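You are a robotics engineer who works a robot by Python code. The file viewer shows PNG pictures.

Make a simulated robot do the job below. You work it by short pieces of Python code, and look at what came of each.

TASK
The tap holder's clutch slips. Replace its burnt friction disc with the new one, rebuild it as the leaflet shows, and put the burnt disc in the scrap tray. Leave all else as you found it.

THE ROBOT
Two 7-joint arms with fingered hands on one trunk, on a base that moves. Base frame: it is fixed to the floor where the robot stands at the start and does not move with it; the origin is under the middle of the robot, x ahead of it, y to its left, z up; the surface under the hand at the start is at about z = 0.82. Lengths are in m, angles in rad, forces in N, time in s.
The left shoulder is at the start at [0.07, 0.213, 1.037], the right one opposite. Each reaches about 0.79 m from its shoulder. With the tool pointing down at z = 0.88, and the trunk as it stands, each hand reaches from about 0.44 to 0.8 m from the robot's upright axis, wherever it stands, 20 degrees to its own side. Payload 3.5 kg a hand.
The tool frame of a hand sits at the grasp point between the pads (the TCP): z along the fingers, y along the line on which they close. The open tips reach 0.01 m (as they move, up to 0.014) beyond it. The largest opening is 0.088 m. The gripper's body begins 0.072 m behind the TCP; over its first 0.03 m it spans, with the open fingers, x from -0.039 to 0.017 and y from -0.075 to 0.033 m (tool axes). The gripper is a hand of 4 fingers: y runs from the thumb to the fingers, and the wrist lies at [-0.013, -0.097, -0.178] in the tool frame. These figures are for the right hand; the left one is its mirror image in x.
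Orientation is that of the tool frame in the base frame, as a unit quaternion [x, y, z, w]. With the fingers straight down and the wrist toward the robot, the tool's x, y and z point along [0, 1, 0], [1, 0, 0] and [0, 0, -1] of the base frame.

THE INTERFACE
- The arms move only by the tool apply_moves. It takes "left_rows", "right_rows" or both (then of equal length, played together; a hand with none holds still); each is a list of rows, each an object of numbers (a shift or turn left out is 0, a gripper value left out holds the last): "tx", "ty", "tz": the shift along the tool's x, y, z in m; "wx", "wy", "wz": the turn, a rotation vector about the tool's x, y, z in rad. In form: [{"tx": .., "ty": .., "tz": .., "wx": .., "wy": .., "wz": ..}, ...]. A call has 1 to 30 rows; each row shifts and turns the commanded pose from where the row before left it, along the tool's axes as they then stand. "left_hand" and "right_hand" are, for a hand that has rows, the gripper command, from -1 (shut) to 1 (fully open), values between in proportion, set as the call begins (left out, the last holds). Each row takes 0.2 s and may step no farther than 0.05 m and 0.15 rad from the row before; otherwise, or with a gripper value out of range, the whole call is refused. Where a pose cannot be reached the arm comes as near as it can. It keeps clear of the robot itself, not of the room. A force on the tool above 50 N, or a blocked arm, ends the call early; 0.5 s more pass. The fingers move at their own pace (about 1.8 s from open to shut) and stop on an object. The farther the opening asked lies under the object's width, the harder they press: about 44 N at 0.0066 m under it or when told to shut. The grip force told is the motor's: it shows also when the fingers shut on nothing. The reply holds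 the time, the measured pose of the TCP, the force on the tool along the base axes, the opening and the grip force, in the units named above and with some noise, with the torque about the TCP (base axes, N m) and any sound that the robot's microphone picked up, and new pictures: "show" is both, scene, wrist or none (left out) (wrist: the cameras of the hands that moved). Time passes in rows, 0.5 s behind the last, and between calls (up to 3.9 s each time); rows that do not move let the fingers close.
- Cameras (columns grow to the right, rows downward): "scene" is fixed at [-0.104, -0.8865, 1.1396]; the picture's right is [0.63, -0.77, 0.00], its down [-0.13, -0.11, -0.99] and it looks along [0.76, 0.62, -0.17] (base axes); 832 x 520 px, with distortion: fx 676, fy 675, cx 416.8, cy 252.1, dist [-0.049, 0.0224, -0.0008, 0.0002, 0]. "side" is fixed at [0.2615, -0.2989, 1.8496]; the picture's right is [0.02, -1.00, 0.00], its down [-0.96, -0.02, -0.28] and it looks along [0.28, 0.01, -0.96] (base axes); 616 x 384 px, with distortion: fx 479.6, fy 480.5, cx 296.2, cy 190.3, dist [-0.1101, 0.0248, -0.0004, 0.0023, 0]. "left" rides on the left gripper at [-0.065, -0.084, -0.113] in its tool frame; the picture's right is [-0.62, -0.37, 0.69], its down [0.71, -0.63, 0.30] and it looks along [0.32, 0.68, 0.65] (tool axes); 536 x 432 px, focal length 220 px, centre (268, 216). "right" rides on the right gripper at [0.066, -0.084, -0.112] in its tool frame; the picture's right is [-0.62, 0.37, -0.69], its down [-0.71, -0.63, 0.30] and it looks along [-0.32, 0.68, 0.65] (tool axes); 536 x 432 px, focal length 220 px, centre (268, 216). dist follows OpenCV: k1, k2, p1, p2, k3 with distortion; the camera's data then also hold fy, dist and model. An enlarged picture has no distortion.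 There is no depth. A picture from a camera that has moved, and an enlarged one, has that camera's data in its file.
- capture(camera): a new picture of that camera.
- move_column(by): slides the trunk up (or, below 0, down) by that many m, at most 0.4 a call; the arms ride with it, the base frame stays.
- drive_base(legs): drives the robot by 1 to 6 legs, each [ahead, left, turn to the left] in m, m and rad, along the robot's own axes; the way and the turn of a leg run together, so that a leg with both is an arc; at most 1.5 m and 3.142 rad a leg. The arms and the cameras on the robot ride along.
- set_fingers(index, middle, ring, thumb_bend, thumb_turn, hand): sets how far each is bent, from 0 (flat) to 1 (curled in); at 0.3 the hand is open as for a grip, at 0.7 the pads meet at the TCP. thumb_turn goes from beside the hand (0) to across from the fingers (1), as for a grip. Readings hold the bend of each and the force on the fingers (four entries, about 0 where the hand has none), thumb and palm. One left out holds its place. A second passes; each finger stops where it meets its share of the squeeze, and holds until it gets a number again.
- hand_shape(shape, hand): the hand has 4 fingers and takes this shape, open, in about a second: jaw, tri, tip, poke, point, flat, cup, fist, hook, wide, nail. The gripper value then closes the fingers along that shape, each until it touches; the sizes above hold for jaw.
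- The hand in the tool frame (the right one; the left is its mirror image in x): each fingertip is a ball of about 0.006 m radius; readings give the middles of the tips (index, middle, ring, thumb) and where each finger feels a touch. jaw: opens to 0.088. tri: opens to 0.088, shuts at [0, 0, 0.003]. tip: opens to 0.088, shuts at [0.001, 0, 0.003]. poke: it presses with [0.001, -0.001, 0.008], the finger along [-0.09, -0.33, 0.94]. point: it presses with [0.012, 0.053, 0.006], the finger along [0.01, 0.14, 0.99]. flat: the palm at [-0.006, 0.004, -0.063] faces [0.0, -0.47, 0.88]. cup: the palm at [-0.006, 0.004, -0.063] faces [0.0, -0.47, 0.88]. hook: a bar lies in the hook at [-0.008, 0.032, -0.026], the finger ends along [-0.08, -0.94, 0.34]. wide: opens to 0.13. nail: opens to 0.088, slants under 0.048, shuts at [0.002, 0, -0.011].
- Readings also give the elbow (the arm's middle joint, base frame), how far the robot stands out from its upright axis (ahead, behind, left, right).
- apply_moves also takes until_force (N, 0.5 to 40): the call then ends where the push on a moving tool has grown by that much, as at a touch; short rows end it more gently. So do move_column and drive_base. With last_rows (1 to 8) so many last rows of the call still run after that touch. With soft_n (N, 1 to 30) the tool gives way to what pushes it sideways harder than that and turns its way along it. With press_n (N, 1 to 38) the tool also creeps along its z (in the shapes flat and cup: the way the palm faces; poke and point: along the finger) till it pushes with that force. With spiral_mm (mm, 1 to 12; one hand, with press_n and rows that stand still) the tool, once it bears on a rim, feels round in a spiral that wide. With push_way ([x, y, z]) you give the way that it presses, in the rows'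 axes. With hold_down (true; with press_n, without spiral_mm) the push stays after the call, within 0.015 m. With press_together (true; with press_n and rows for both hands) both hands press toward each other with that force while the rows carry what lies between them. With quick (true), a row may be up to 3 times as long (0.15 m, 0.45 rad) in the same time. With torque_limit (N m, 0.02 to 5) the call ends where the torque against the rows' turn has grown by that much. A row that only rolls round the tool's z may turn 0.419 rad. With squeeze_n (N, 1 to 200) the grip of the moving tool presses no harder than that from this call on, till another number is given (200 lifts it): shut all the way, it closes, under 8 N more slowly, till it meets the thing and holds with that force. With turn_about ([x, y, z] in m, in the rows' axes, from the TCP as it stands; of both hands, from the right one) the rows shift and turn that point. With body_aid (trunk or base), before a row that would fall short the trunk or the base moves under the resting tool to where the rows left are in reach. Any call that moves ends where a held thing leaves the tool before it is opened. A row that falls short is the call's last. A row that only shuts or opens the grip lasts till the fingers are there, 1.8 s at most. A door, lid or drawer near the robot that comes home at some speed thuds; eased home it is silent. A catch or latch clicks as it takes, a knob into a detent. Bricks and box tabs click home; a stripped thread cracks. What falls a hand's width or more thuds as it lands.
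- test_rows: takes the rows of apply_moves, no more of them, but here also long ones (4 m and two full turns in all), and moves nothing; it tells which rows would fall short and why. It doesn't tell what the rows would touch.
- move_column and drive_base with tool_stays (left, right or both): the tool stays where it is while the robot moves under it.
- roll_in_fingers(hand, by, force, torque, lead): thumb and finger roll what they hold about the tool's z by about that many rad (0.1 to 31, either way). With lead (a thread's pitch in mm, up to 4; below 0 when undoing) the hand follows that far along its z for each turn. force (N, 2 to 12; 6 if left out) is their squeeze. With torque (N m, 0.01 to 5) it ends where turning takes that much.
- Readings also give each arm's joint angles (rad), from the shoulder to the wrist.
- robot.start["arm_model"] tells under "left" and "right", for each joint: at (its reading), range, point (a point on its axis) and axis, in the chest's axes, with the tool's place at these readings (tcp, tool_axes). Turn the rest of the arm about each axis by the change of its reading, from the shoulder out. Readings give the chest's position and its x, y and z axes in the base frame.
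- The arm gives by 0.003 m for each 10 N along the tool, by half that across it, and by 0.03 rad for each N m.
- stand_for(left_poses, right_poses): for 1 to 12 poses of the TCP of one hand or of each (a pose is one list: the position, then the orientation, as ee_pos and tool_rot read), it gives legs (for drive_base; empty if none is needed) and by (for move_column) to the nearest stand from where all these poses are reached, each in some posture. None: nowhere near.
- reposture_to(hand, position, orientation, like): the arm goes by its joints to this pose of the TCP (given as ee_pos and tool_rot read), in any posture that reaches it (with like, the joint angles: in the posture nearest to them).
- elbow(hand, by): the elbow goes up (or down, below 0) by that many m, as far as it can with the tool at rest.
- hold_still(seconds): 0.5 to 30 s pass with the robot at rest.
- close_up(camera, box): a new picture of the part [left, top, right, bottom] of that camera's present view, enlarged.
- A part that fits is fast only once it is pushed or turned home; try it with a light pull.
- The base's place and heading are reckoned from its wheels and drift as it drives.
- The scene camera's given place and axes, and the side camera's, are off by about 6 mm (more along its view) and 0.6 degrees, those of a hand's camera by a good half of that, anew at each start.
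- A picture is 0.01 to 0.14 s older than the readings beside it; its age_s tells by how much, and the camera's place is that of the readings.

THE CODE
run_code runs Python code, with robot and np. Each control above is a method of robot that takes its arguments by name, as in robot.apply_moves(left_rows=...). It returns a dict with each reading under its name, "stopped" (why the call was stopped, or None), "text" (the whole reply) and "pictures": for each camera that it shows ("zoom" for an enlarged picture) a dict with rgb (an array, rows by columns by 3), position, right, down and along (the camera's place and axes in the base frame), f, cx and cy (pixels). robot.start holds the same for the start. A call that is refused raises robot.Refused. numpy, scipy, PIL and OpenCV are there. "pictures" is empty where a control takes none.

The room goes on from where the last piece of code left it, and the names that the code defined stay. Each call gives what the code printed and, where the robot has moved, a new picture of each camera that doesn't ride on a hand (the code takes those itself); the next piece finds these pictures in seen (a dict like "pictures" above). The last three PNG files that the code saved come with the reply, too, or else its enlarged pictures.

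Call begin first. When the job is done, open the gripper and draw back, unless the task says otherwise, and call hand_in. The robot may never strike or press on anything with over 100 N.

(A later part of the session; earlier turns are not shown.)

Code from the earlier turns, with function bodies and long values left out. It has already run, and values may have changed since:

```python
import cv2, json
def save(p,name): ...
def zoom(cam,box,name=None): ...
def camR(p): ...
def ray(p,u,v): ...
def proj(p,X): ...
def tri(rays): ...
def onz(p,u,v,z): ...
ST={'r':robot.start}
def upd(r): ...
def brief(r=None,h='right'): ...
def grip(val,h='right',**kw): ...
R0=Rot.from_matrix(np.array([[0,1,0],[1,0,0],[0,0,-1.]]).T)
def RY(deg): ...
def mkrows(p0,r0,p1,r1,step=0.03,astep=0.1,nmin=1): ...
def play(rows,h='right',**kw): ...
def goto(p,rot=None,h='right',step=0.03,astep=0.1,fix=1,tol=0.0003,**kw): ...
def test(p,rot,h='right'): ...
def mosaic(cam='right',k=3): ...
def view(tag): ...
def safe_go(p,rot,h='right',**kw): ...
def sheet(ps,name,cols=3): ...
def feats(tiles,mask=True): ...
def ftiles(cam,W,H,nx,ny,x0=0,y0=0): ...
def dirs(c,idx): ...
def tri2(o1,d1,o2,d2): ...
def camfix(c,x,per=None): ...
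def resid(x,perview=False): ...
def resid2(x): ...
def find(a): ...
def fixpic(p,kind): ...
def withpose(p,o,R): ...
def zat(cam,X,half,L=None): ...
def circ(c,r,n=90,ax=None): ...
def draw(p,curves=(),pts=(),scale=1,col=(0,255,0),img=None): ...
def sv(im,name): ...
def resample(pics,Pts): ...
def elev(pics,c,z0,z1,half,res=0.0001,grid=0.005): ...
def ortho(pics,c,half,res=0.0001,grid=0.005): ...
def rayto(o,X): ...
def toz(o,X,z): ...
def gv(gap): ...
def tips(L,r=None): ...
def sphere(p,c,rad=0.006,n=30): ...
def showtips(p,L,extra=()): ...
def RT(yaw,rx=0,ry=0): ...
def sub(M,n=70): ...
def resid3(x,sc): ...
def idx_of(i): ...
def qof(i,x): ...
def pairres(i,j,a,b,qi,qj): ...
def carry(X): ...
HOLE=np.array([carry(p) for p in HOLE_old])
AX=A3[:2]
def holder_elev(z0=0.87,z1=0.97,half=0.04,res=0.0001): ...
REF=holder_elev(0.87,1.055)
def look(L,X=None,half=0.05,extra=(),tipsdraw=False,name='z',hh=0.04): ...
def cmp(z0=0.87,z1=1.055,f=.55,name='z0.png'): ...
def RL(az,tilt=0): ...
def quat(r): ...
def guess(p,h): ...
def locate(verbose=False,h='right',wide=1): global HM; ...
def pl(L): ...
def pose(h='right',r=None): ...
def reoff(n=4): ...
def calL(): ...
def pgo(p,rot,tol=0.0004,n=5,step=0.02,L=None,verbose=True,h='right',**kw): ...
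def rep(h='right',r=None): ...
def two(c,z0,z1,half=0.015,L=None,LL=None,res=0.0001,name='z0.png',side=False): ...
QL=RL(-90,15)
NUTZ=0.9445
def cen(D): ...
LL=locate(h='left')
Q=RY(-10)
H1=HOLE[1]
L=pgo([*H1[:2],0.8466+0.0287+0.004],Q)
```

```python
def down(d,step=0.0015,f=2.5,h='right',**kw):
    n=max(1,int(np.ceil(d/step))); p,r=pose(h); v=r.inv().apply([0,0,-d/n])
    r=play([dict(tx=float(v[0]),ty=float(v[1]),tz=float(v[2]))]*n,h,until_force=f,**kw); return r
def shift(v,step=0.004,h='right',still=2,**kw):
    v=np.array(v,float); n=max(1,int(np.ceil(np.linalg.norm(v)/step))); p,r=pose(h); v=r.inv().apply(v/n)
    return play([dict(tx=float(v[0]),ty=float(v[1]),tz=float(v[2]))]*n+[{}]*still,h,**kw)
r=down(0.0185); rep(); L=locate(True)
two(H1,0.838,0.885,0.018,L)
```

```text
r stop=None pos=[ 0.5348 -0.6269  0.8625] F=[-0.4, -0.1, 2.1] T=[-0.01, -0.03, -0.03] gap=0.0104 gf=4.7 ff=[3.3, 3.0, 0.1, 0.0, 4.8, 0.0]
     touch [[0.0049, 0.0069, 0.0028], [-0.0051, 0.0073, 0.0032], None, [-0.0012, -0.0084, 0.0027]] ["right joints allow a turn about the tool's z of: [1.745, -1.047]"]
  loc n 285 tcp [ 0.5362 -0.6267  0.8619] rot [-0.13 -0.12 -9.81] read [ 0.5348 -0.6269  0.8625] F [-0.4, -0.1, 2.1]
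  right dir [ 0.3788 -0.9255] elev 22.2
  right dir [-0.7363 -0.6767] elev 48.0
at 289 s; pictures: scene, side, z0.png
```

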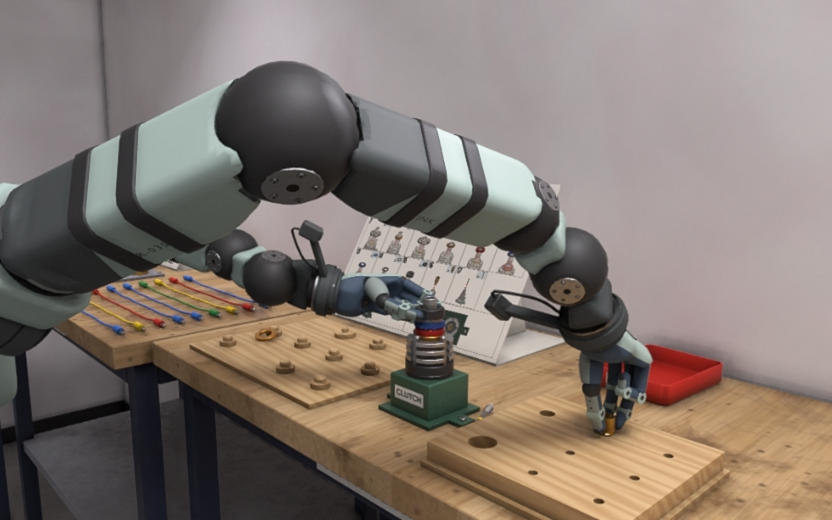

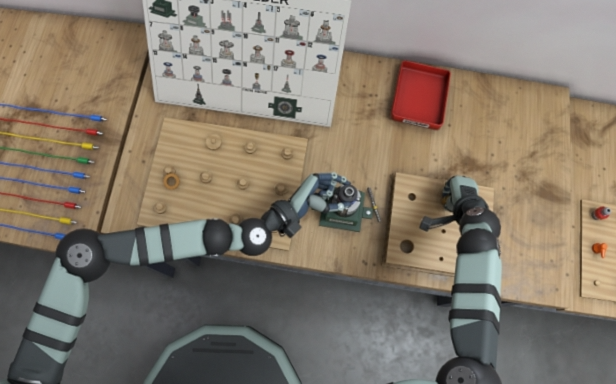

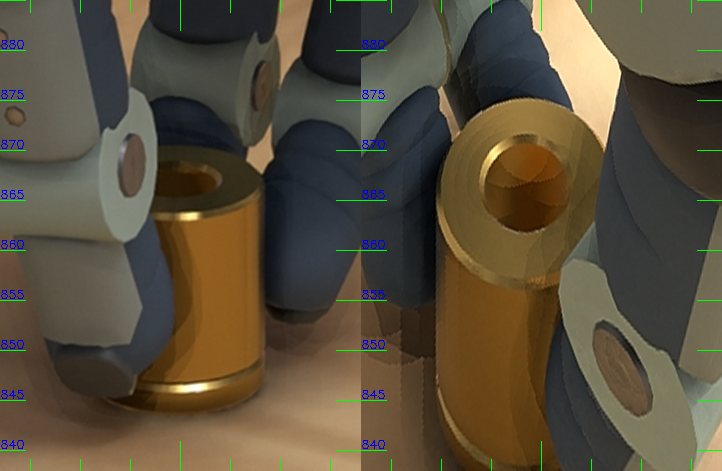

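```python
grip(gv(0.034)); shift([0,0,0.04],0.01)
grip(gv(0.056),'left'); goto([AX[0],-0.33,0.965],QL,'left',fix=0); goto([AX[0],-0.25,0.985],QL,'left',fix=0)
safe_go([0.53,-0.60,0.99],RY(-10),fix=0)
sv(ortho([zat('side',[0.53,-0.45,0.823],0.13)],[0.53,-0.45,0.823],0.08,0.0002,0.01),'z1.png')
grip(gv(0.052))
Q=RY(-35)
safe_go([*AX,1.0],Q,fix=0)
L=pgo(np.r_[AX,0.985]-Q.apply(cen(0.036)),Q,tol=0.001)
L=pgo(np.r_[AX,NUTZ+0.0035]-Q.apply(cen(0.036)),Q,L=L,until_force=3)
r=grip(-1,squeeze_n=14); r=upd(robot.hold_still(seconds=1.0)); rep(); print(r['right_fingertips'],r['right_joint angles'])
sheet([zat('scene',[*AX,0.95],0.07),zat('right',[*AX,0.945],0.04,L)],'z0.png',2)
```

```text
loc n 763 tcp [ 0.5202 -0.4024  0.9845] rot [ -0.18  -0.02 -34.87] read [ 0.5203 -0.4021  0.9851] F [-0.7, 0.7, 0.1]
  loc n 607 tcp [ 0.5207 -0.4017  0.9484] rot [ -0.08  -0.29 -35.14] read [ 0.5192 -0.4012  0.9487] F [0.4, 0.4, 1.5]
  r stop=None pos=[ 0.5201 -0.4033  0.9484] F=[1.54, -0.43, 0.26] T=[-0.01, 0.01, 0.01] gap=0.0266 gf=13.9 ff=[5.7, 7.2, 0.0, 0.1, 11.6, 0.0]
     touch [[0.0069, 0.0138, 0.0029], [-0.007, 0.0161, 0.0025], None, [0.0002, -0.0174, 0.0025]] []
[[0.0082, 0.0182, 0.0033], [-0.0079, 0.0193, 0.0033], [-0.0214, -0.0045, -0.0533], [0.0, -0.021, 0.0011]] [2.71, 0.559, 0.447, 1.941, 1.023, -0.066, 0.086]
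at 310 s; pictures: scene, side, z1.png, z0.png
```

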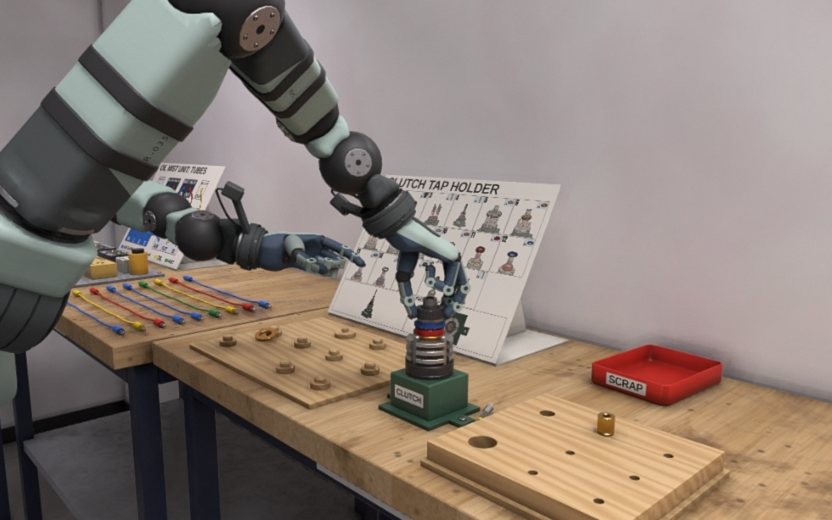

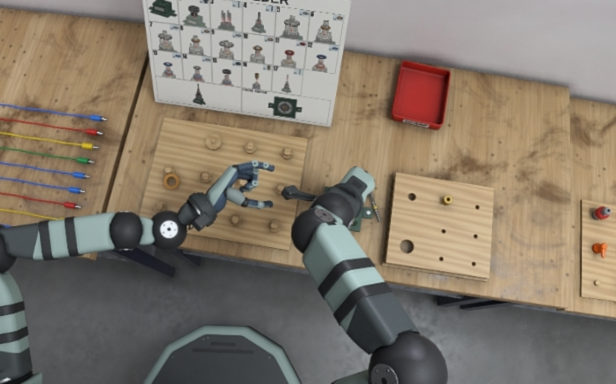

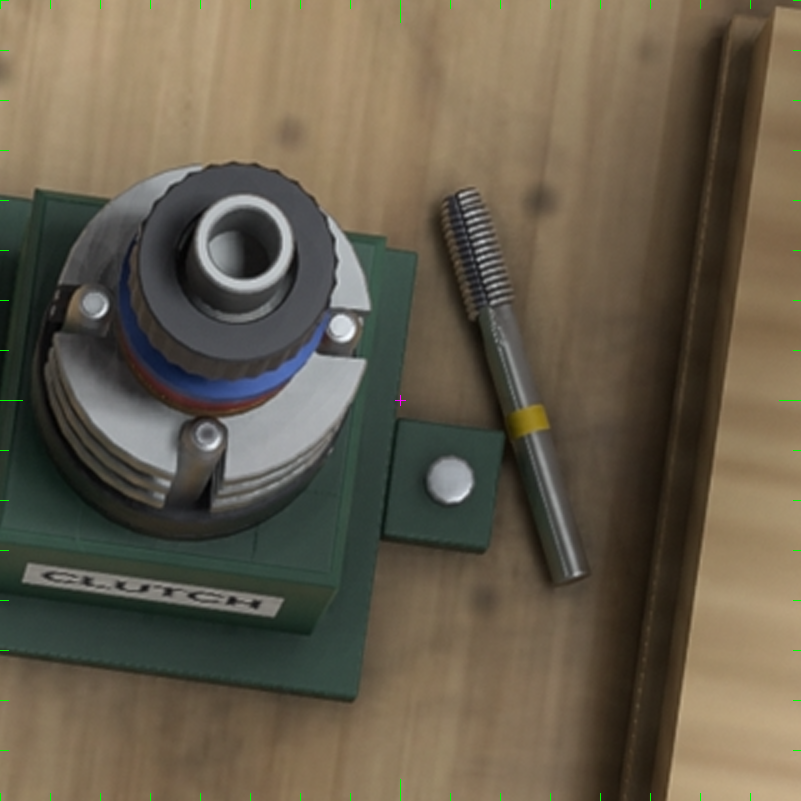

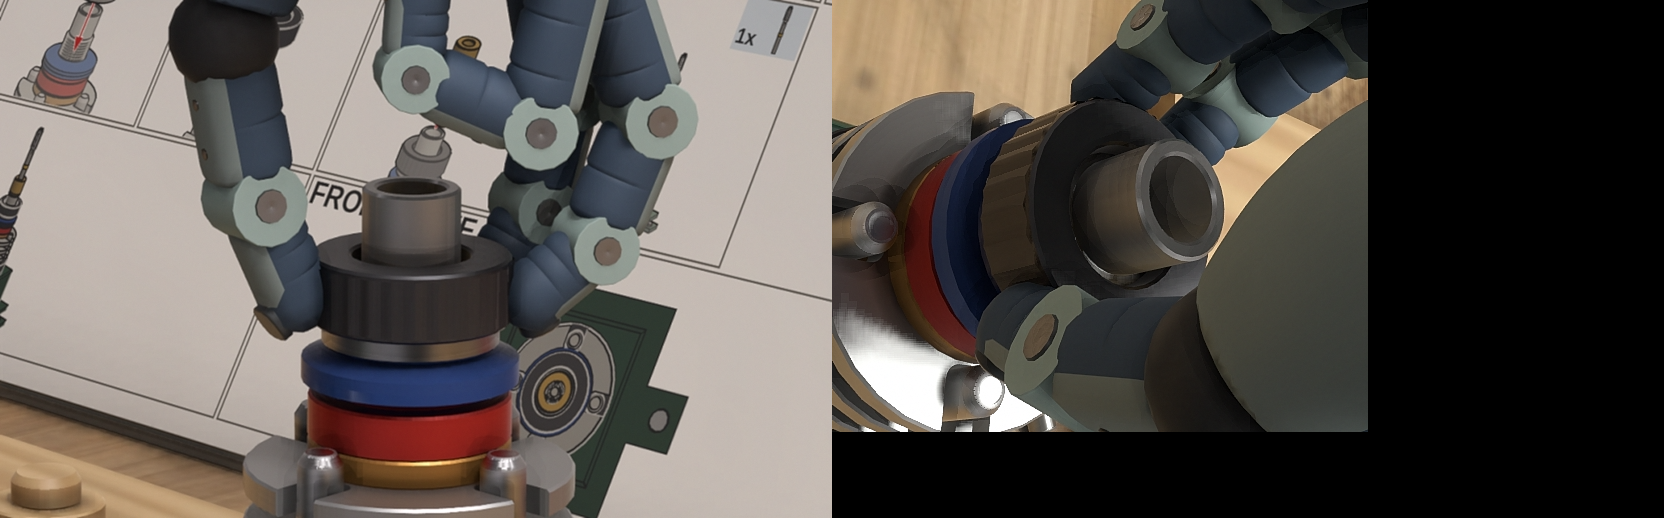

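```python
def cen(D):
    R=D/2+0.005; return np.array([-0.0001,(R-np.sqrt(R*R-0.0076**2))/2-0.0009,0])
shift(Q.apply([0,0.0007,0]))
for i in range(5):
    r=play([dict(wz=-0.05)]*3+[{}]*2,turn_about=[0,-0.0005,0]); rep()
    if r['stopped']: break
L=locate(True)
sheet([zat('scene',[*AX,0.93],0.07),zat('right',[*AX,0.945],0.04,L)],'z0.png',2)
```

```text
r stop=None pos=[ 0.5207 -0.4034  0.9489] F=[1.31, 1.16, 2.42] T=[0.03, 0.0, -0.07] gap=0.0261 gf=14.4 ff=[6.2, 7.3, 0.0, 0.1, 13.4, 0.0]
     touch [[0.007, 0.0139, 0.0032], [-0.007, 0.0149, 0.0038], None, [0.0023, -0.0182, 0.0015]] ["right joints allow a turn about the tool's z of: [4.014, -4.363]"]
  r stop=None pos=[ 0.5206 -0.4036  0.949 ] F=[1.11, 1.71, 2.28] T=[0.04, -0.03, -0.18] gap=0.0255 gf=14.1 ff=[6.9, 7.8, 0.0, 0.0, 15.3, 0.0]
     touch [[0.0058, 0.0151, 0.0032], [-0.006, 0.015, 0.0032], None, [0.0017, -0.0186, 0.0028]] ["right joints allow a turn about the tool's z of: [4.189, -4.189]"]
  r stop=None pos=[ 0.5202 -0.4029  0.9482] F=[1.06, 2.36, 1.7] T=[-0.01, 0.0, -0.25] gap=0.0255 gf=13.7 ff=[6.4, 8.6, 0.1, 0.0, 16.1, 0.0]
     touch [[0.006, 0.0147, 0.0032], [-0.0065, 0.0167, 0.0029], None, [0.0005, -0.0165, 0.0017]] ["right joints allow a turn about the tool's z of: [4.363, -4.189]"]
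  r stop=None pos=[ 0.5201 -0.403   0.9482] F=[0.93, 4.37, 1.7] T=[0.01, -0.04, -0.24] gap=0.0255 gf=13.8 ff=[6.8, 8.2, 0.0, 0.0, 15.7, 0.1]
     touch [[0.006, 0.015, 0.0044], [-0.0062, 0.016, 0.0033], None, [-0.0001, -0.0168, 0.0025]] ["right joints allow a turn about the tool's z of: [4.538, -4.014]"]
  r stop=None pos=[ 0.5197 -0.403   0.9482] F=[1.39, 5.12, 1.56] T=[0.05, -0.08, -0.23] gap=0.0256 gf=14.0 ff=[7.1, 8.3, 0.1, 0.0, 15.3, 0.0]
     touch [[0.006, 0.0152, 0.0043], [-0.0067, 0.0159, 0.0023], None, [0.0006, -0.0169, 0.0023]] ["right joints allow a turn about the tool's z of: [4.712, -3.84]"]
  loc n 554 tcp [ 0.5205 -0.4017  0.9478] rot [-0.16 -0.23  7.6 ] read [ 0.5197 -0.403   0.9482] F [1.39, 5.12, 1.56]
at 317 s; pictures: scene, side, z0.png
```

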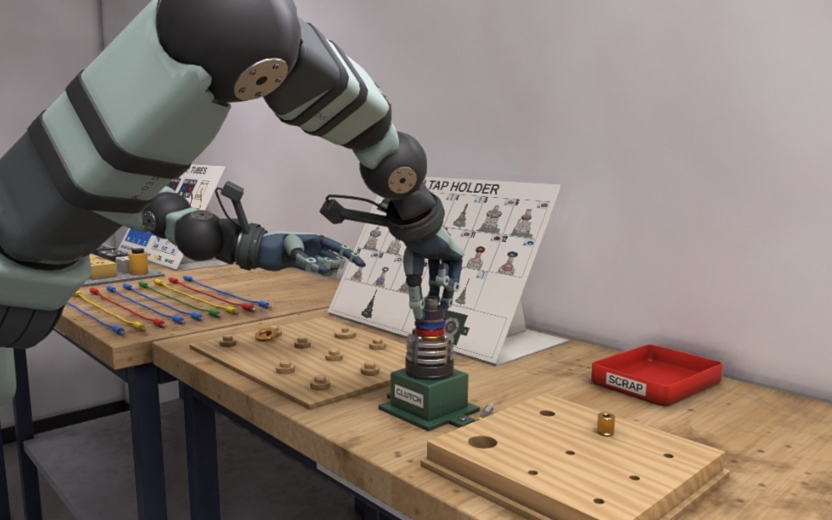

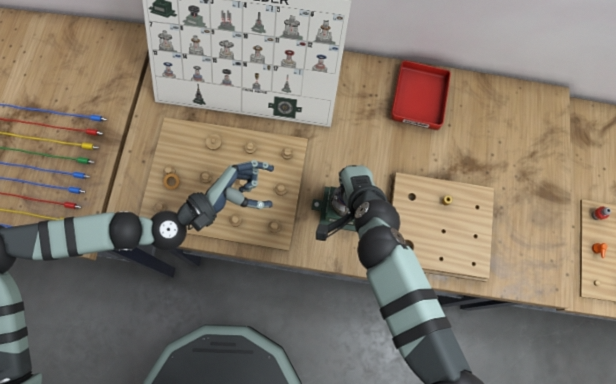

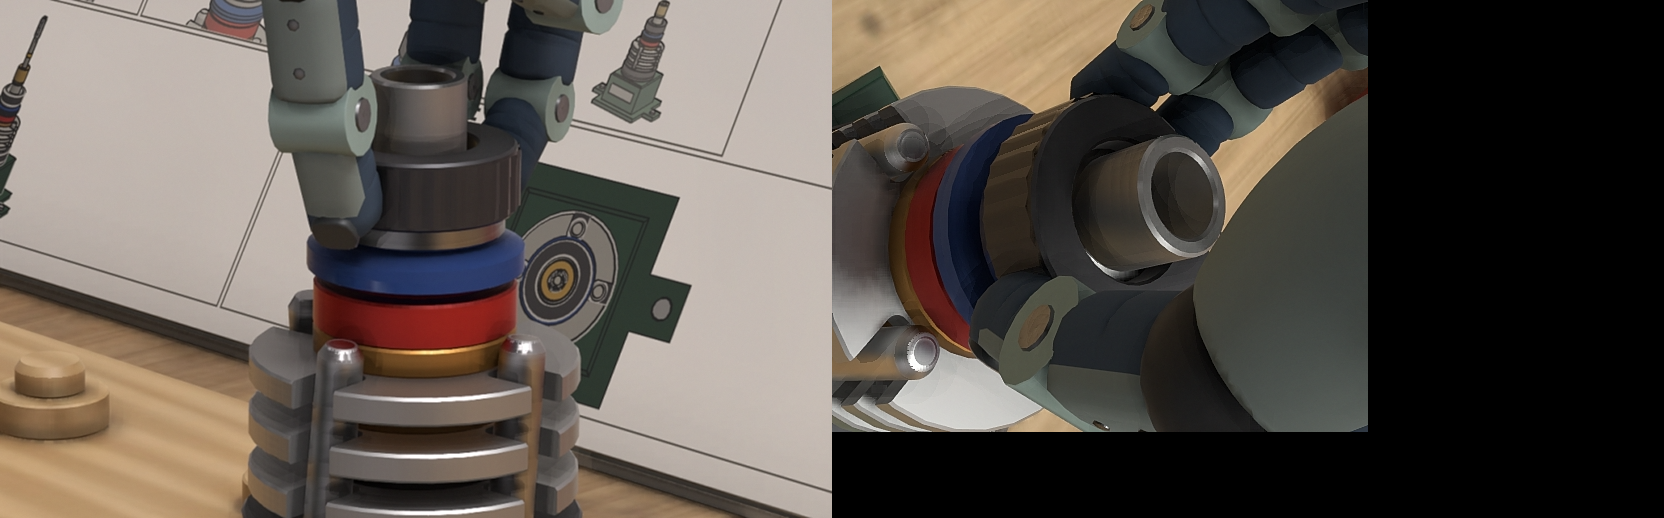

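```python
ims=[];sc=[]
for i in range(3):
    L=locate(); p=zat('right',[*AX,0.948],0.025,L)
    ims.append(ortho([p],[*AX,0.9505],0.024)); sc.append(holder_elev(0.875,0.97,0.035,0.00013))
    if i<2: r=play([dict(wz=-0.03)]*2+[{}]*2); rep()
sheet(ims,'z0.png',3); sheet(sc,'z1.png',3)
```

```text
r stop=None pos=[ 0.5193 -0.4009  0.9494] F=[0.84, 5.28, 1.2] T=[0.01, -0.04, -0.21] gap=0.0256 gf=14.0 ff=[7.0, 8.1, 0.0, 0.0, 15.3, 0.0]
     touch [[0.0057, 0.0152, 0.0044], [-0.0062, 0.0157, 0.0027], None, [0.0, -0.0166, 0.0012]] ["right joints allow a turn about the tool's z of: [4.712, -3.665]"]
  r stop=None pos=[ 0.5194 -0.401   0.9494] F=[-1.72, 4.73, 1.72] T=[-0.03, -0.02, -0.22] gap=0.0256 gf=14.1 ff=[6.3, 7.7, 0.0, 0.0, 15.9, 0.1]
     touch [[0.0057, 0.0149, 0.0038], [-0.0057, 0.0159, 0.0031], None, [-0.0009, -0.0171, 0.0019]] ["right joints allow a turn about the tool's z of: [4.712, -3.665]"]
at 319 s; pictures: scene, side, z0.png, z1.png
```

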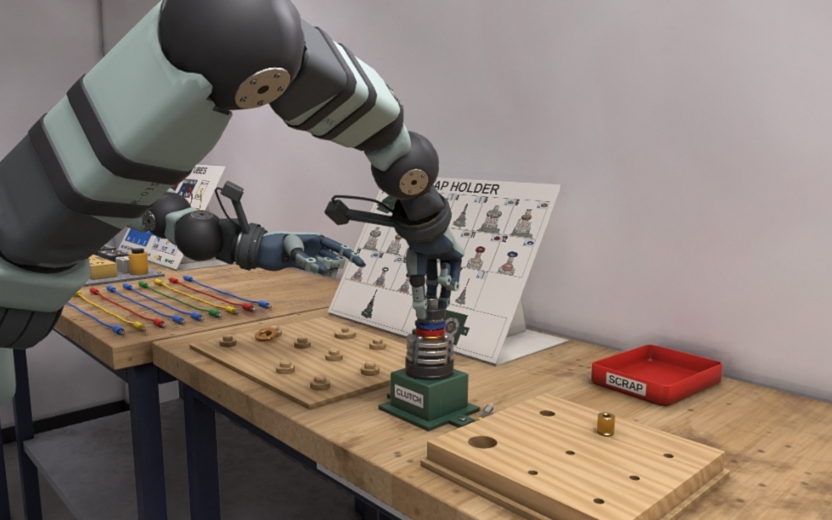

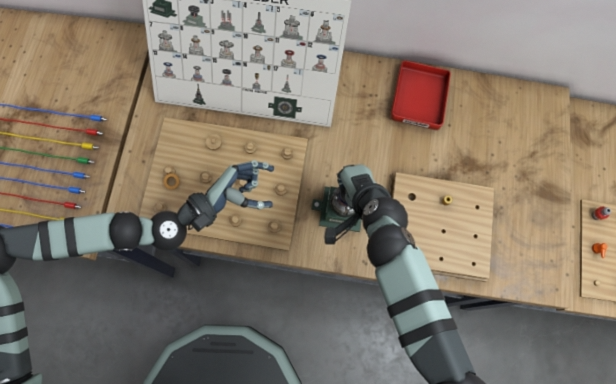

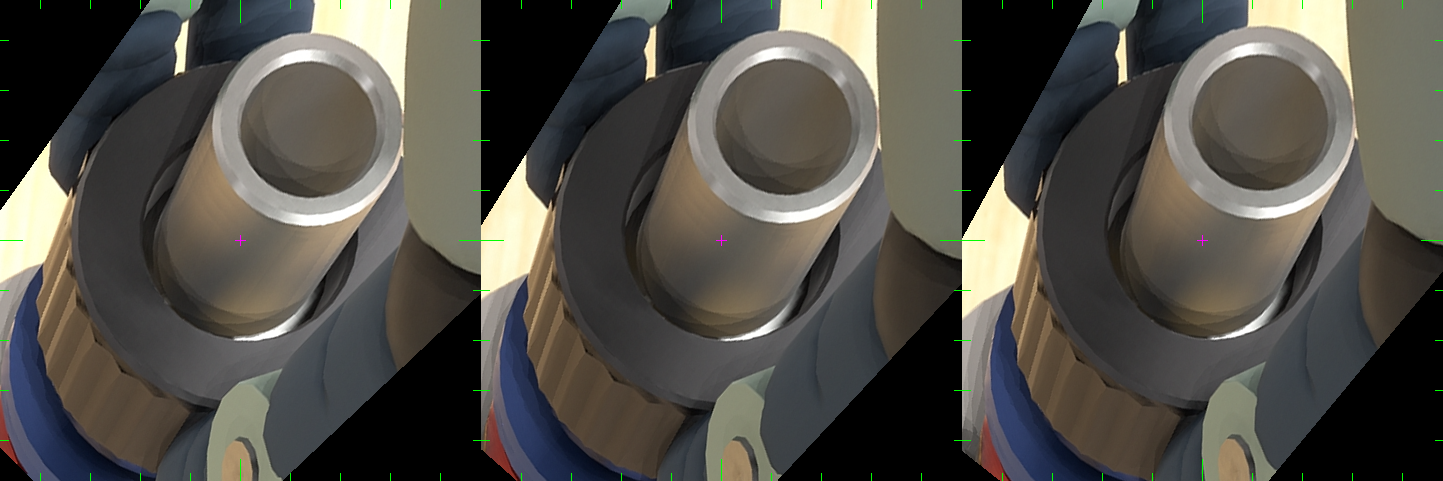

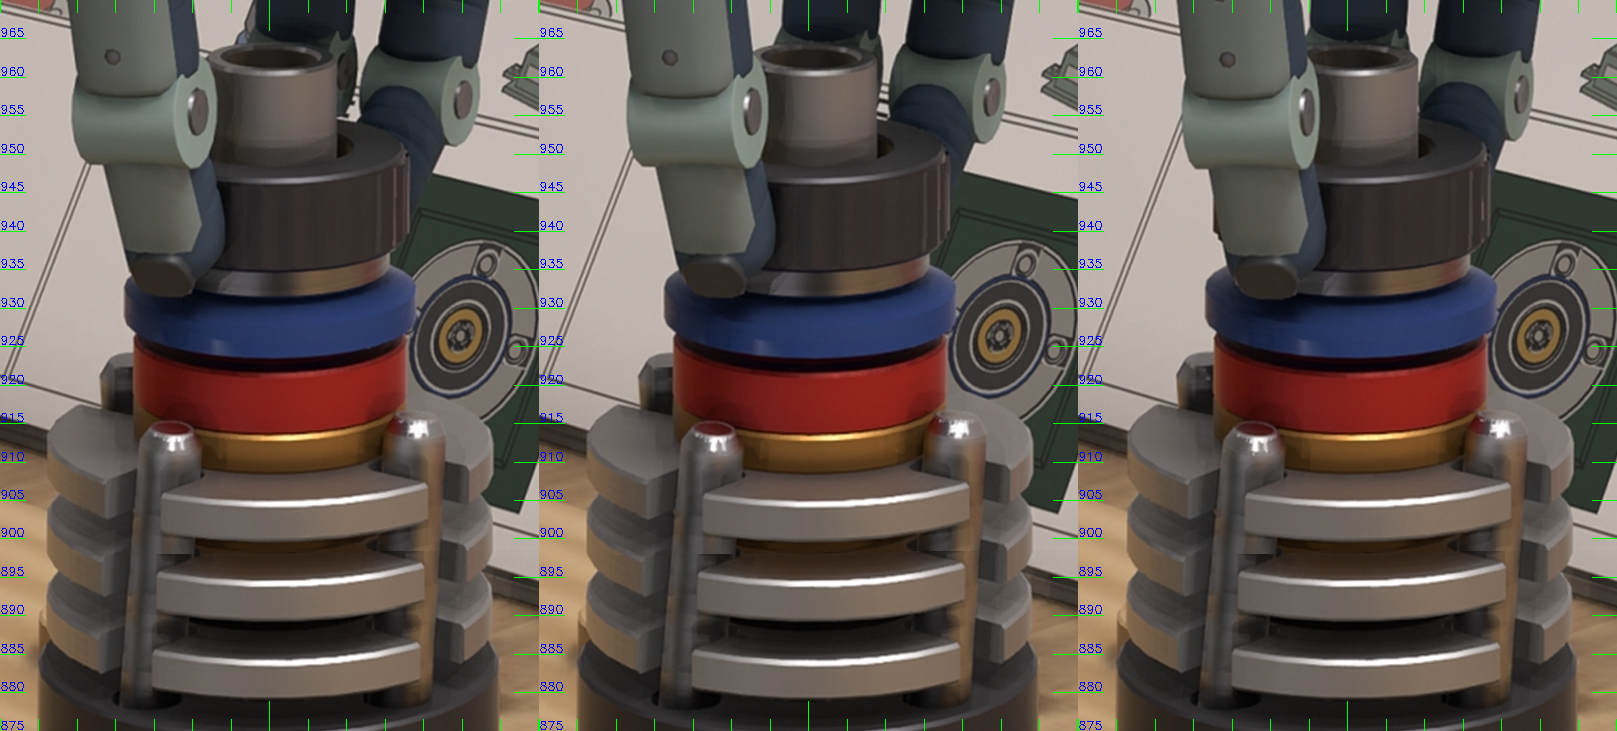

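```python
def turn(deg,chunk=15,gain=0.00025,fz=0.0,lead=0.0,tmax=0.6,verbose=True,**kw):
    n=int(np.ceil(abs(deg)/chunk)); a=np.radians(deg)/n; m=int(np.ceil(abs(a)/0.07)); T=[]
    for i in range(n):
        r=ST['r']; F=np.array(r.get('right_mean force',r['right_ft_force']))-[0,0,fz]
        v=np.clip(F*gain*(abs(F)>0.8),-0.001,0.001)+[0,0,lead*a/2/np.pi]; v=pose()[1].inv().apply(v)/m
        r=play([dict(tx=float(v[0]),ty=float(v[1]),tz=float(v[2]),wz=-a/m)]*m+[{}]*3,**kw)
        p,q=pose(); T.append(r['right_ft_torque'][2])
        if verbose: print(f"  yaw {np.degrees((q*R0.inv()).as_euler('xyz')[2]):.0f} p {p} F {r.get('right_mean force')} Tz {r['right_ft_torque'][2]} ff {r['right_finger forces']}",[l for l in r['text'].split('\n') if 'heard' in l])
        if r['stopped'] or abs(T[-1])>tmax: break
    return T
print(test(pose()[0],RY(80)).split('\n')[0])
turn(60,squeeze_n=18)
cmp(0.87,0.97,0.8)
```

```text
every row is in reach
  yaw 30 p [ 0.5182 -0.4009  0.9486] F [-1.78, 1.98, 2.2] Tz -0.16 ff [7.2, 9.8, 0.1, 0.1, 17.9, 0.1] []
  yaw 45 p [ 0.5181 -0.4008  0.9486] F [-0.62, 0.09, 3.16] Tz -0.17 ff [7.1, 9.2, 0.0, 0.1, 16.9, 0.0] []
  yaw 59 p [ 0.5187 -0.4011  0.9481] F [-1.0, -0.02, 0.26] Tz -0.1 ff [6.6, 8.3, 0.0, 0.0, 17.0, 0.0] []
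  yaw 74 p [ 0.5184 -0.4012  0.9483] F [-0.93, -1.72, -0.16] Tz -0.14 ff [6.6, 8.6, 0.0, 0.0, 17.1, 0.1] []
at 325 s; pictures: scene, side, z0.png
```

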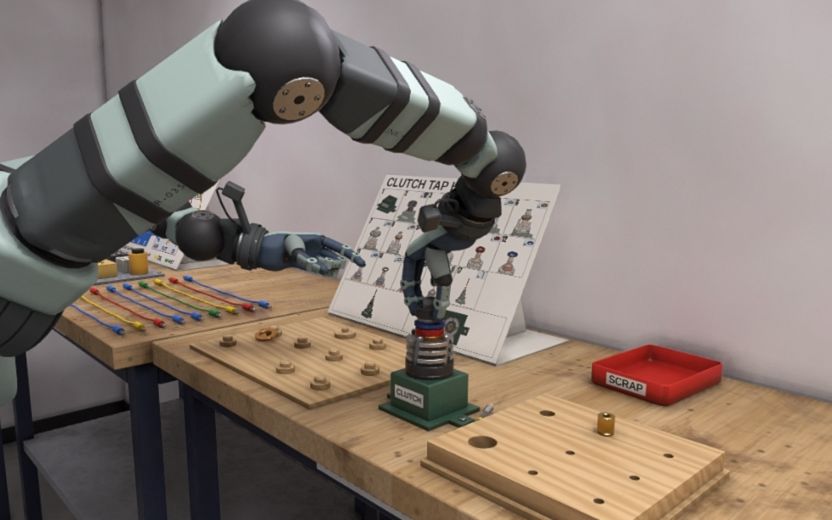

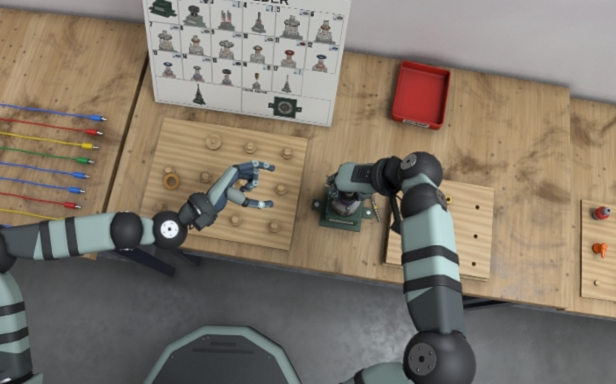

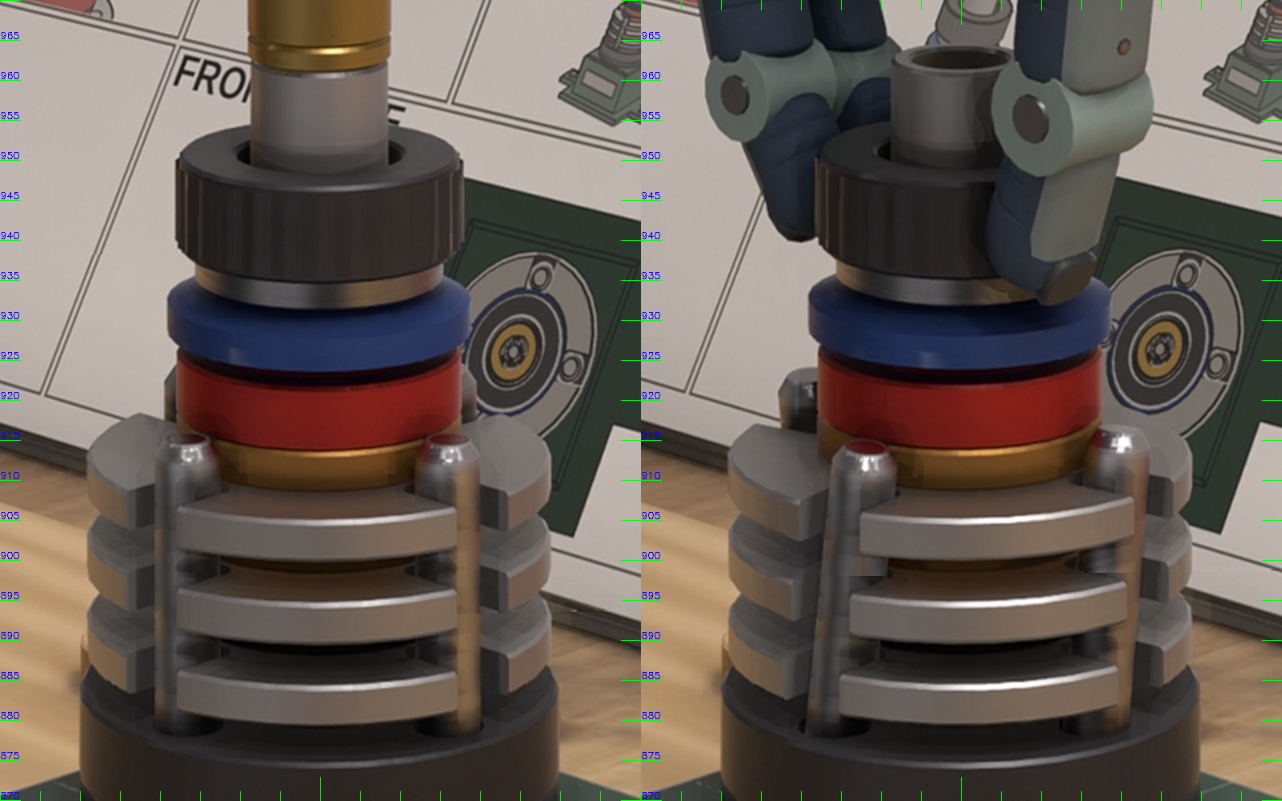

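```python
TURNED=[109-12]
def stroke(y0,y1,z,sq=14,chunk=22,lead=0.0015,verbose=True,**kw):
    grip(gv(0.048))
    q=RY(y0); goto(np.r_[AX,z]-q.apply(cen(0.036)),q,fix=0,astep=0.14)
    L=pgo(np.r_[AX,z]-q.apply(cen(0.036)),q,tol=0.0006,n=3,verbose=False)
    grip(-1,squeeze_n=sq); upd(robot.hold_still(seconds=0.6))
    T=turn(y1-y0,chunk=chunk,lead=lead,verbose=verbose,**kw); TURNED[0]+=y1-y0
    return T
E1=[]
for k in range(2):
    stroke(-35,75,NUTZ+0.0035+TURNED[0]/360*0.0015); E1.append(holder_elev(0.875,0.97,0.035,0.00013))
sheet([cv2.resize(REF[850:1800,50:751],None,fx=1/1.3,fy=1/1.3)]+E1,'z0.png',3)
```

```text
yaw -13 p [ 0.5205 -0.4042  0.949 ] F [0.68, 1.63, -0.15] Tz -0.11 ff [6.0, 8.5, 0.0, 0.0, 13.9, 0.0] []
  yaw 9 p [ 0.5211 -0.4026  0.9491] F [0.6, 2.63, -0.01] Tz -0.04 ff [6.0, 8.5, 0.0, 0.0, 13.1, 0.1] []
  yaw 31 p [ 0.5214 -0.4022  0.949 ] F [-1.13, 0.5, 0.19] Tz -0.03 ff [5.2, 7.7, 0.0, 0.1, 13.4, 0.1] []
  yaw 53 p [ 0.5196 -0.402   0.9491] F [-1.3, 0.64, 1.86] Tz -0.02 ff [5.3, 6.7, 0.0, 0.1, 12.4, 0.0] []
  yaw 75 p [ 0.5198 -0.4028  0.9484] F [-0.37, 2.47, 0.52] Tz -0.06 ff [6.2, 8.1, 0.0, 0.1, 12.0, 0.0] []
  yaw -13 p [ 0.5215 -0.4023  0.9488] F [1.36, 2.24, 0.17] Tz 0.0 ff [7.6, 7.1, 0.0, 0.0, 13.8, 0.0] []
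  yaw 9 p [ 0.5212 -0.4028  0.9488] F [-0.09, 2.98, 1.35] Tz -0.03 ff [7.1, 7.3, 0.0, 0.0, 14.5, 0.0] []
  yaw 31 p [ 0.5204 -0.4034  0.9492] F [0.71, 2.29, 1.94] Tz -0.03 ff [7.9, 7.7, 0.0, 0.0, 13.7, 0.0] []
  yaw 53 p [ 0.5203 -0.4035  0.9496] F [-1.5, 1.49, -0.2] Tz -0.03 ff [7.6, 6.3, 0.1, 0.0, 14.0, 0.1] []
  yaw 75 p [ 0.5203 -0.4018  0.9503] F [-1.71, 0.7, 0.59] Tz -0.02 ff [7.4, 6.8, 0.0, 0.0, 13.6, 0.0] []
at 363 s; pictures: scene, side, z0.png
```

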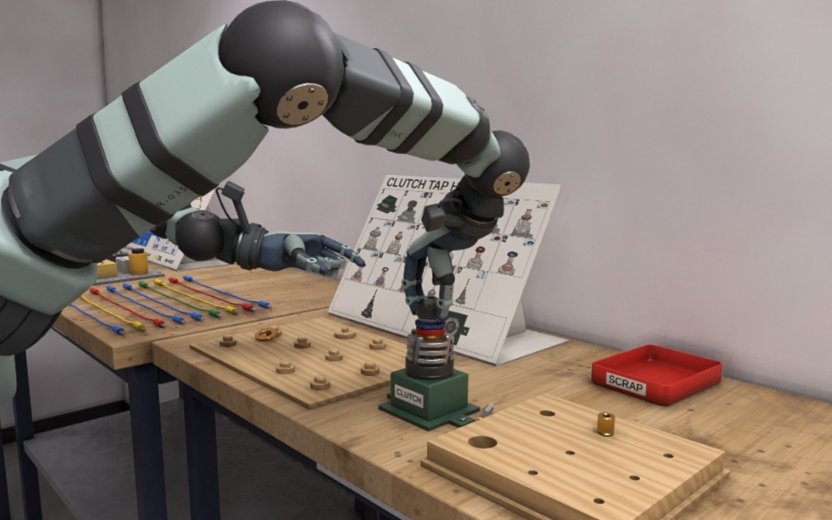

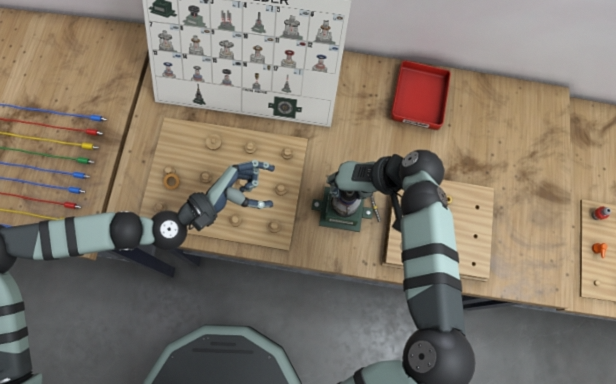

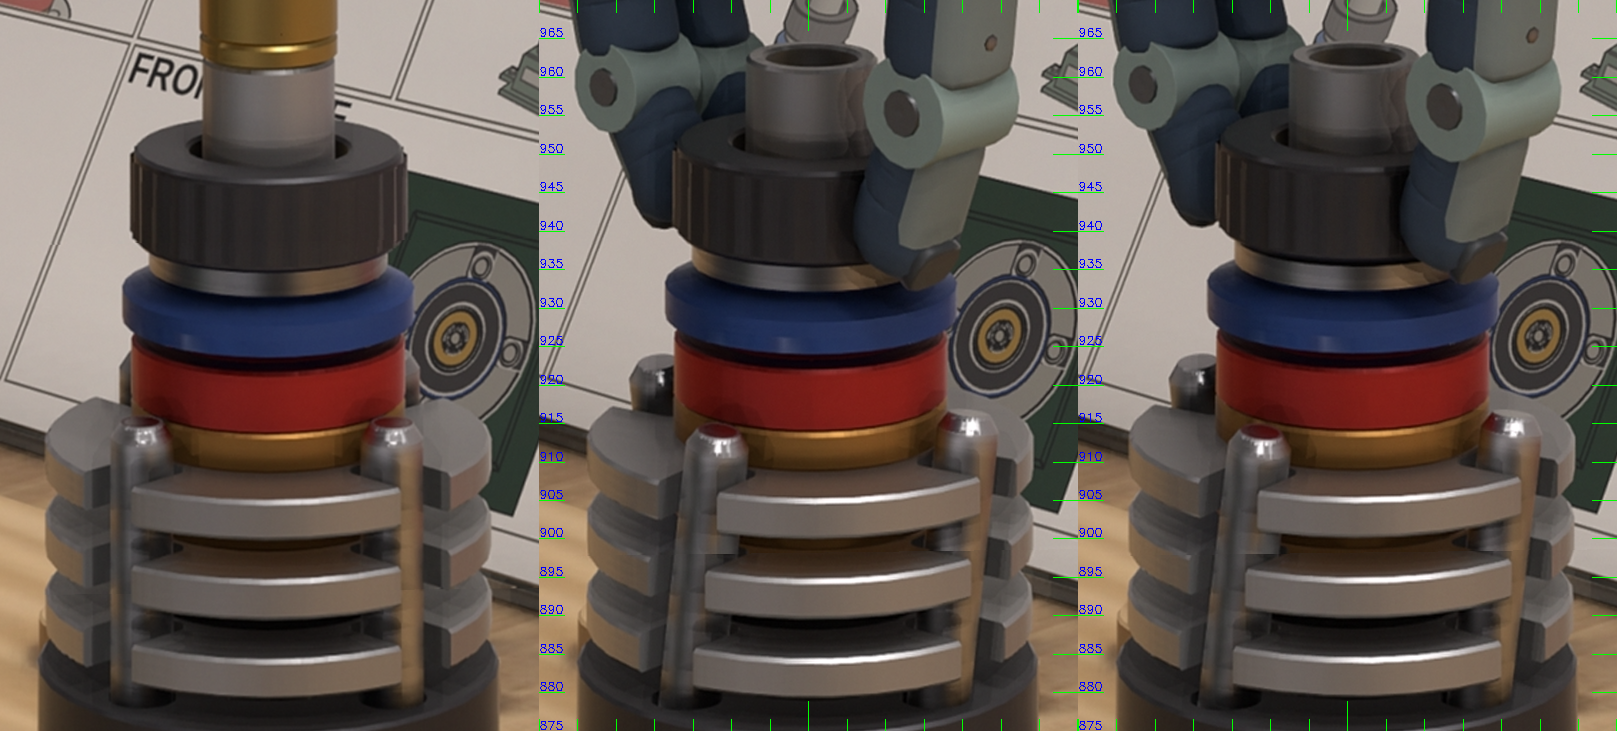

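```python
E1=[]
for k in range(3):
    T=stroke(-35,75,NUTZ+0.0035+TURNED[0]/360*0.0015,sq=9,verbose=False); print(TURNED,T,ST['r']['right_mean force']); E1.append(holder_elev(0.915,0.97,0.026,0.0001))
sheet(E1,'z0.png',3)
```

```text
[427] [-0.03, -0.03, -0.03, -0.05, -0.05] [-0.87, 0.2, 0.47]
[537] [-0.04, -0.04, -0.04, -0.08, -0.03] [-1.02, 1.74, 0.12]
[647] [-0.06, -0.02, -0.04, 0.0, -0.07] [-0.97, -0.06, 0.09]
at 416 s; pictures: scene, side, z0.png
```

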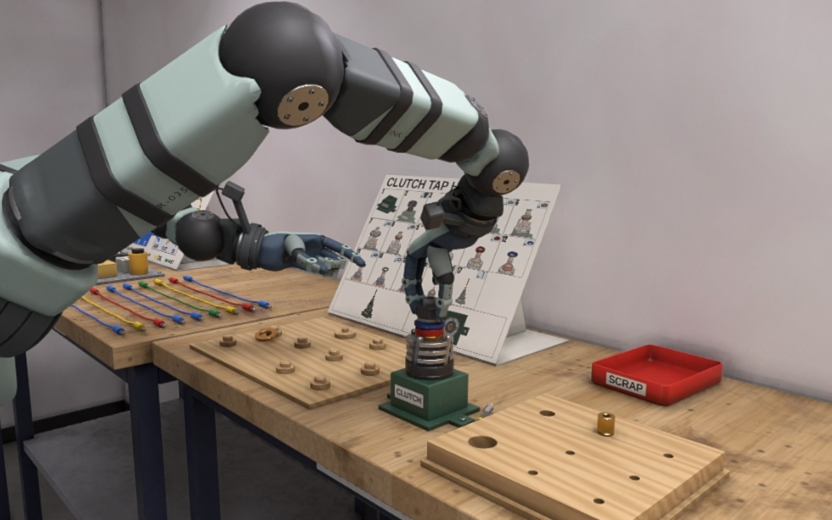

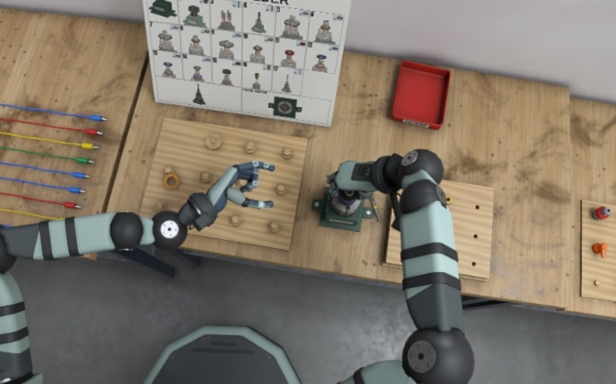

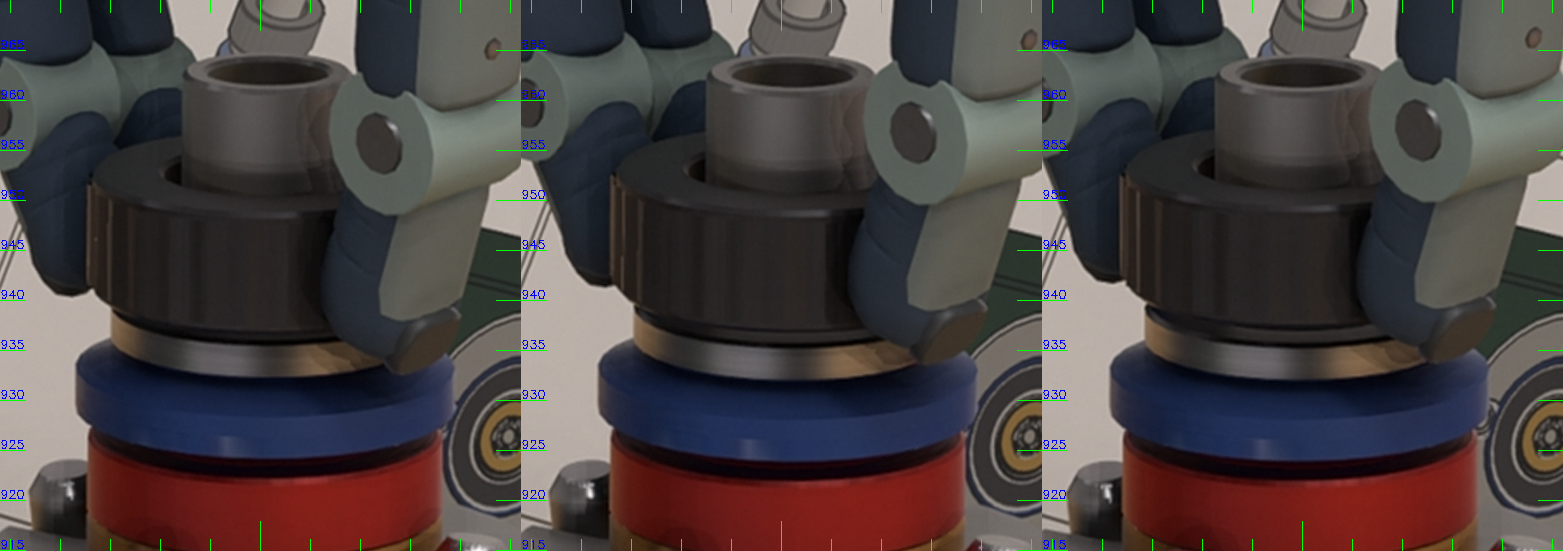

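```python
def pulltest(d=0.003):
    r=shift([0,0,d],0.001,still=4); F=r['right_mean force']
    return F
E1=[]
for k in range(4):
    T=stroke(-35,75,NUTZ+0.0035+TURNED[0]/360*0.0015,sq=9,chunk=28,verbose=False); F0=ST['r']['right_mean force']; z0=pose()[0][2]
    F=pulltest(); print(TURNED,T,F0,F,pose()[0][2]-z0,[l for l in ST['r']['text'].split('\n') if 'heard' in l]); E1.append(holder_elev(0.925,0.97,0.022,0.0001))
    if F[2]>-1.6: break
    shift([0,0,-0.003],0.001)
sheet(E1,'z0.png',4)
```

```text
[757] [0.0, -0.04, -0.01, -0.07] [-2.64, 0.54, -0.04] [-0.5, -0.1, -4.29] -0.0012000000000000899 []
[867] [-0.05, 0.0, -0.04, 0.01] [-2.19, 0.83, 0.06] [-1.61, 1.3, -4.12] 0.0010999999999999899 []
[977] [-0.02, -0.01, -0.02, -0.01] [0.43, 2.55, 0.4] [0.88, 1.6, -3.99] 0.0013000000000000789 []
[1087] [-0.03, -0.04, 0.0, -0.02] [0.09, 2.06, 0.2] [0.7, 1.27, -3.78] 0.0009000000000000119 []
at 495 s; pictures: scene, side, z0.png
```

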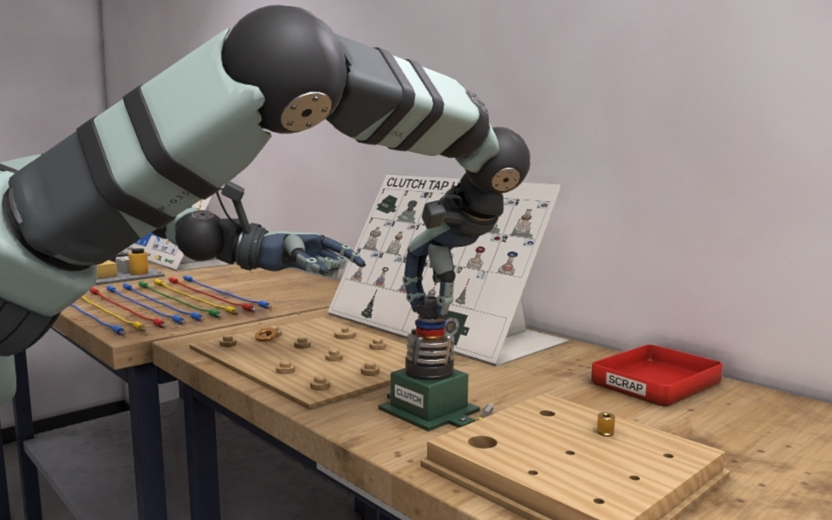

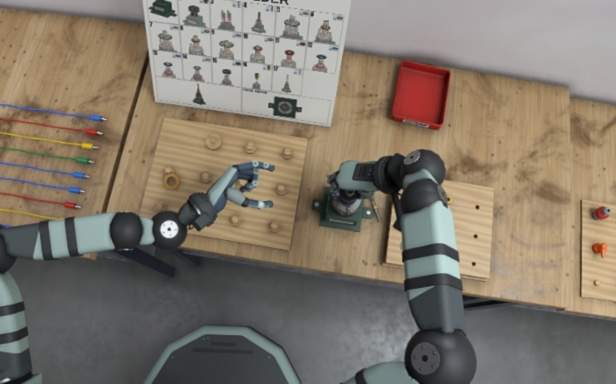

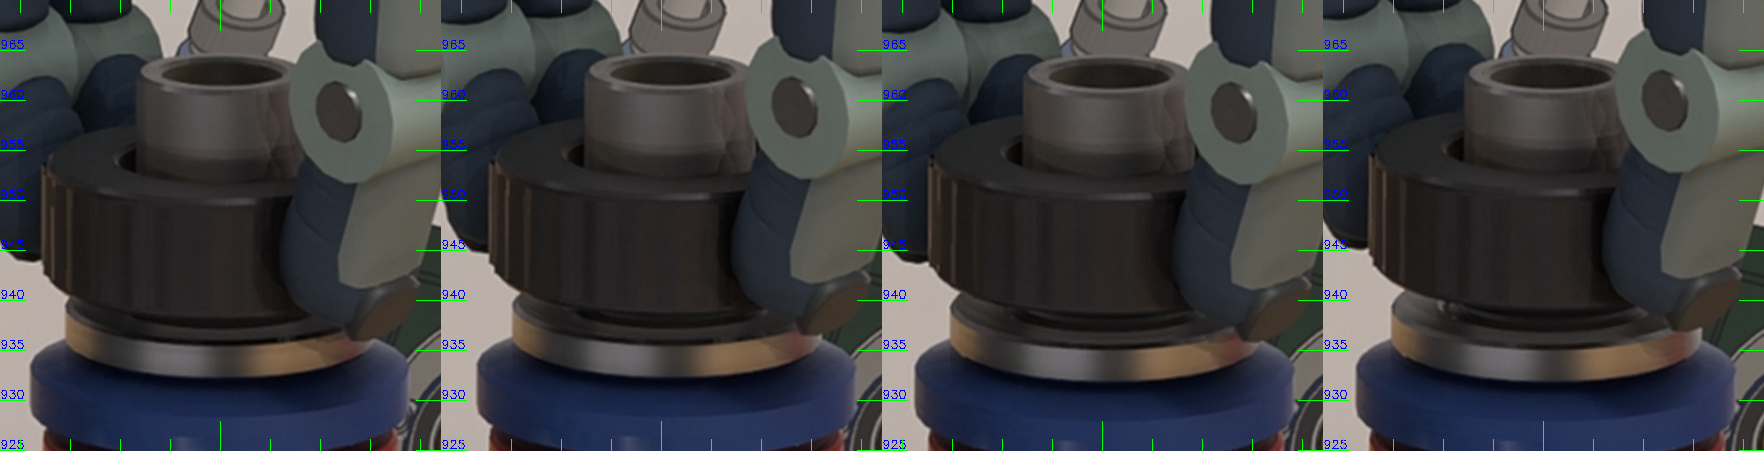

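```python
def more(n):
    E1=[]
    for k in range(n):
        T=stroke(-35,75,NUTZ+0.0035+TURNED[0]/360*0.0015,sq=9,chunk=28,verbose=False); F0=ST['r']['right_mean force']; z0=pose()[0][2]
        F=pulltest(); print(TURNED,T,F0,F,round(pose()[0][2]-z0,4),[l for l in ST['r']['text'].split('\n') if 'heard' in l]); E1.append(holder_elev(0.925,0.97,0.022,0.0001))
        if F[2]>-1.6: break
        shift([0,0,-0.003],0.001)
    sheet(E1,'z0.png',3)
more(6)
```

```text
[1197] [-0.02, -0.02, -0.04, -0.04] [-0.52, 1.76, 0.2] [0.27, 2.65, -3.21] 0.0005 []
[1307] [-0.05, -0.04, -0.02, -0.01] [-0.66, 0.71, -1.87] [0.31, 1.45, -3.82] 0.0012 []
[1417] [-0.06, -0.03, -0.02, -0.07] [-1.92, 0.99, -0.17] [-1.28, -0.02, -3.56] 0.0012 []
[1527] [-0.04, 0.02, -0.03, 0.02] [-0.53, -0.03, -0.59] [0.09, 0.28, -0.5] 0.002 []
at 573 s; pictures: scene, side, z0.png
```

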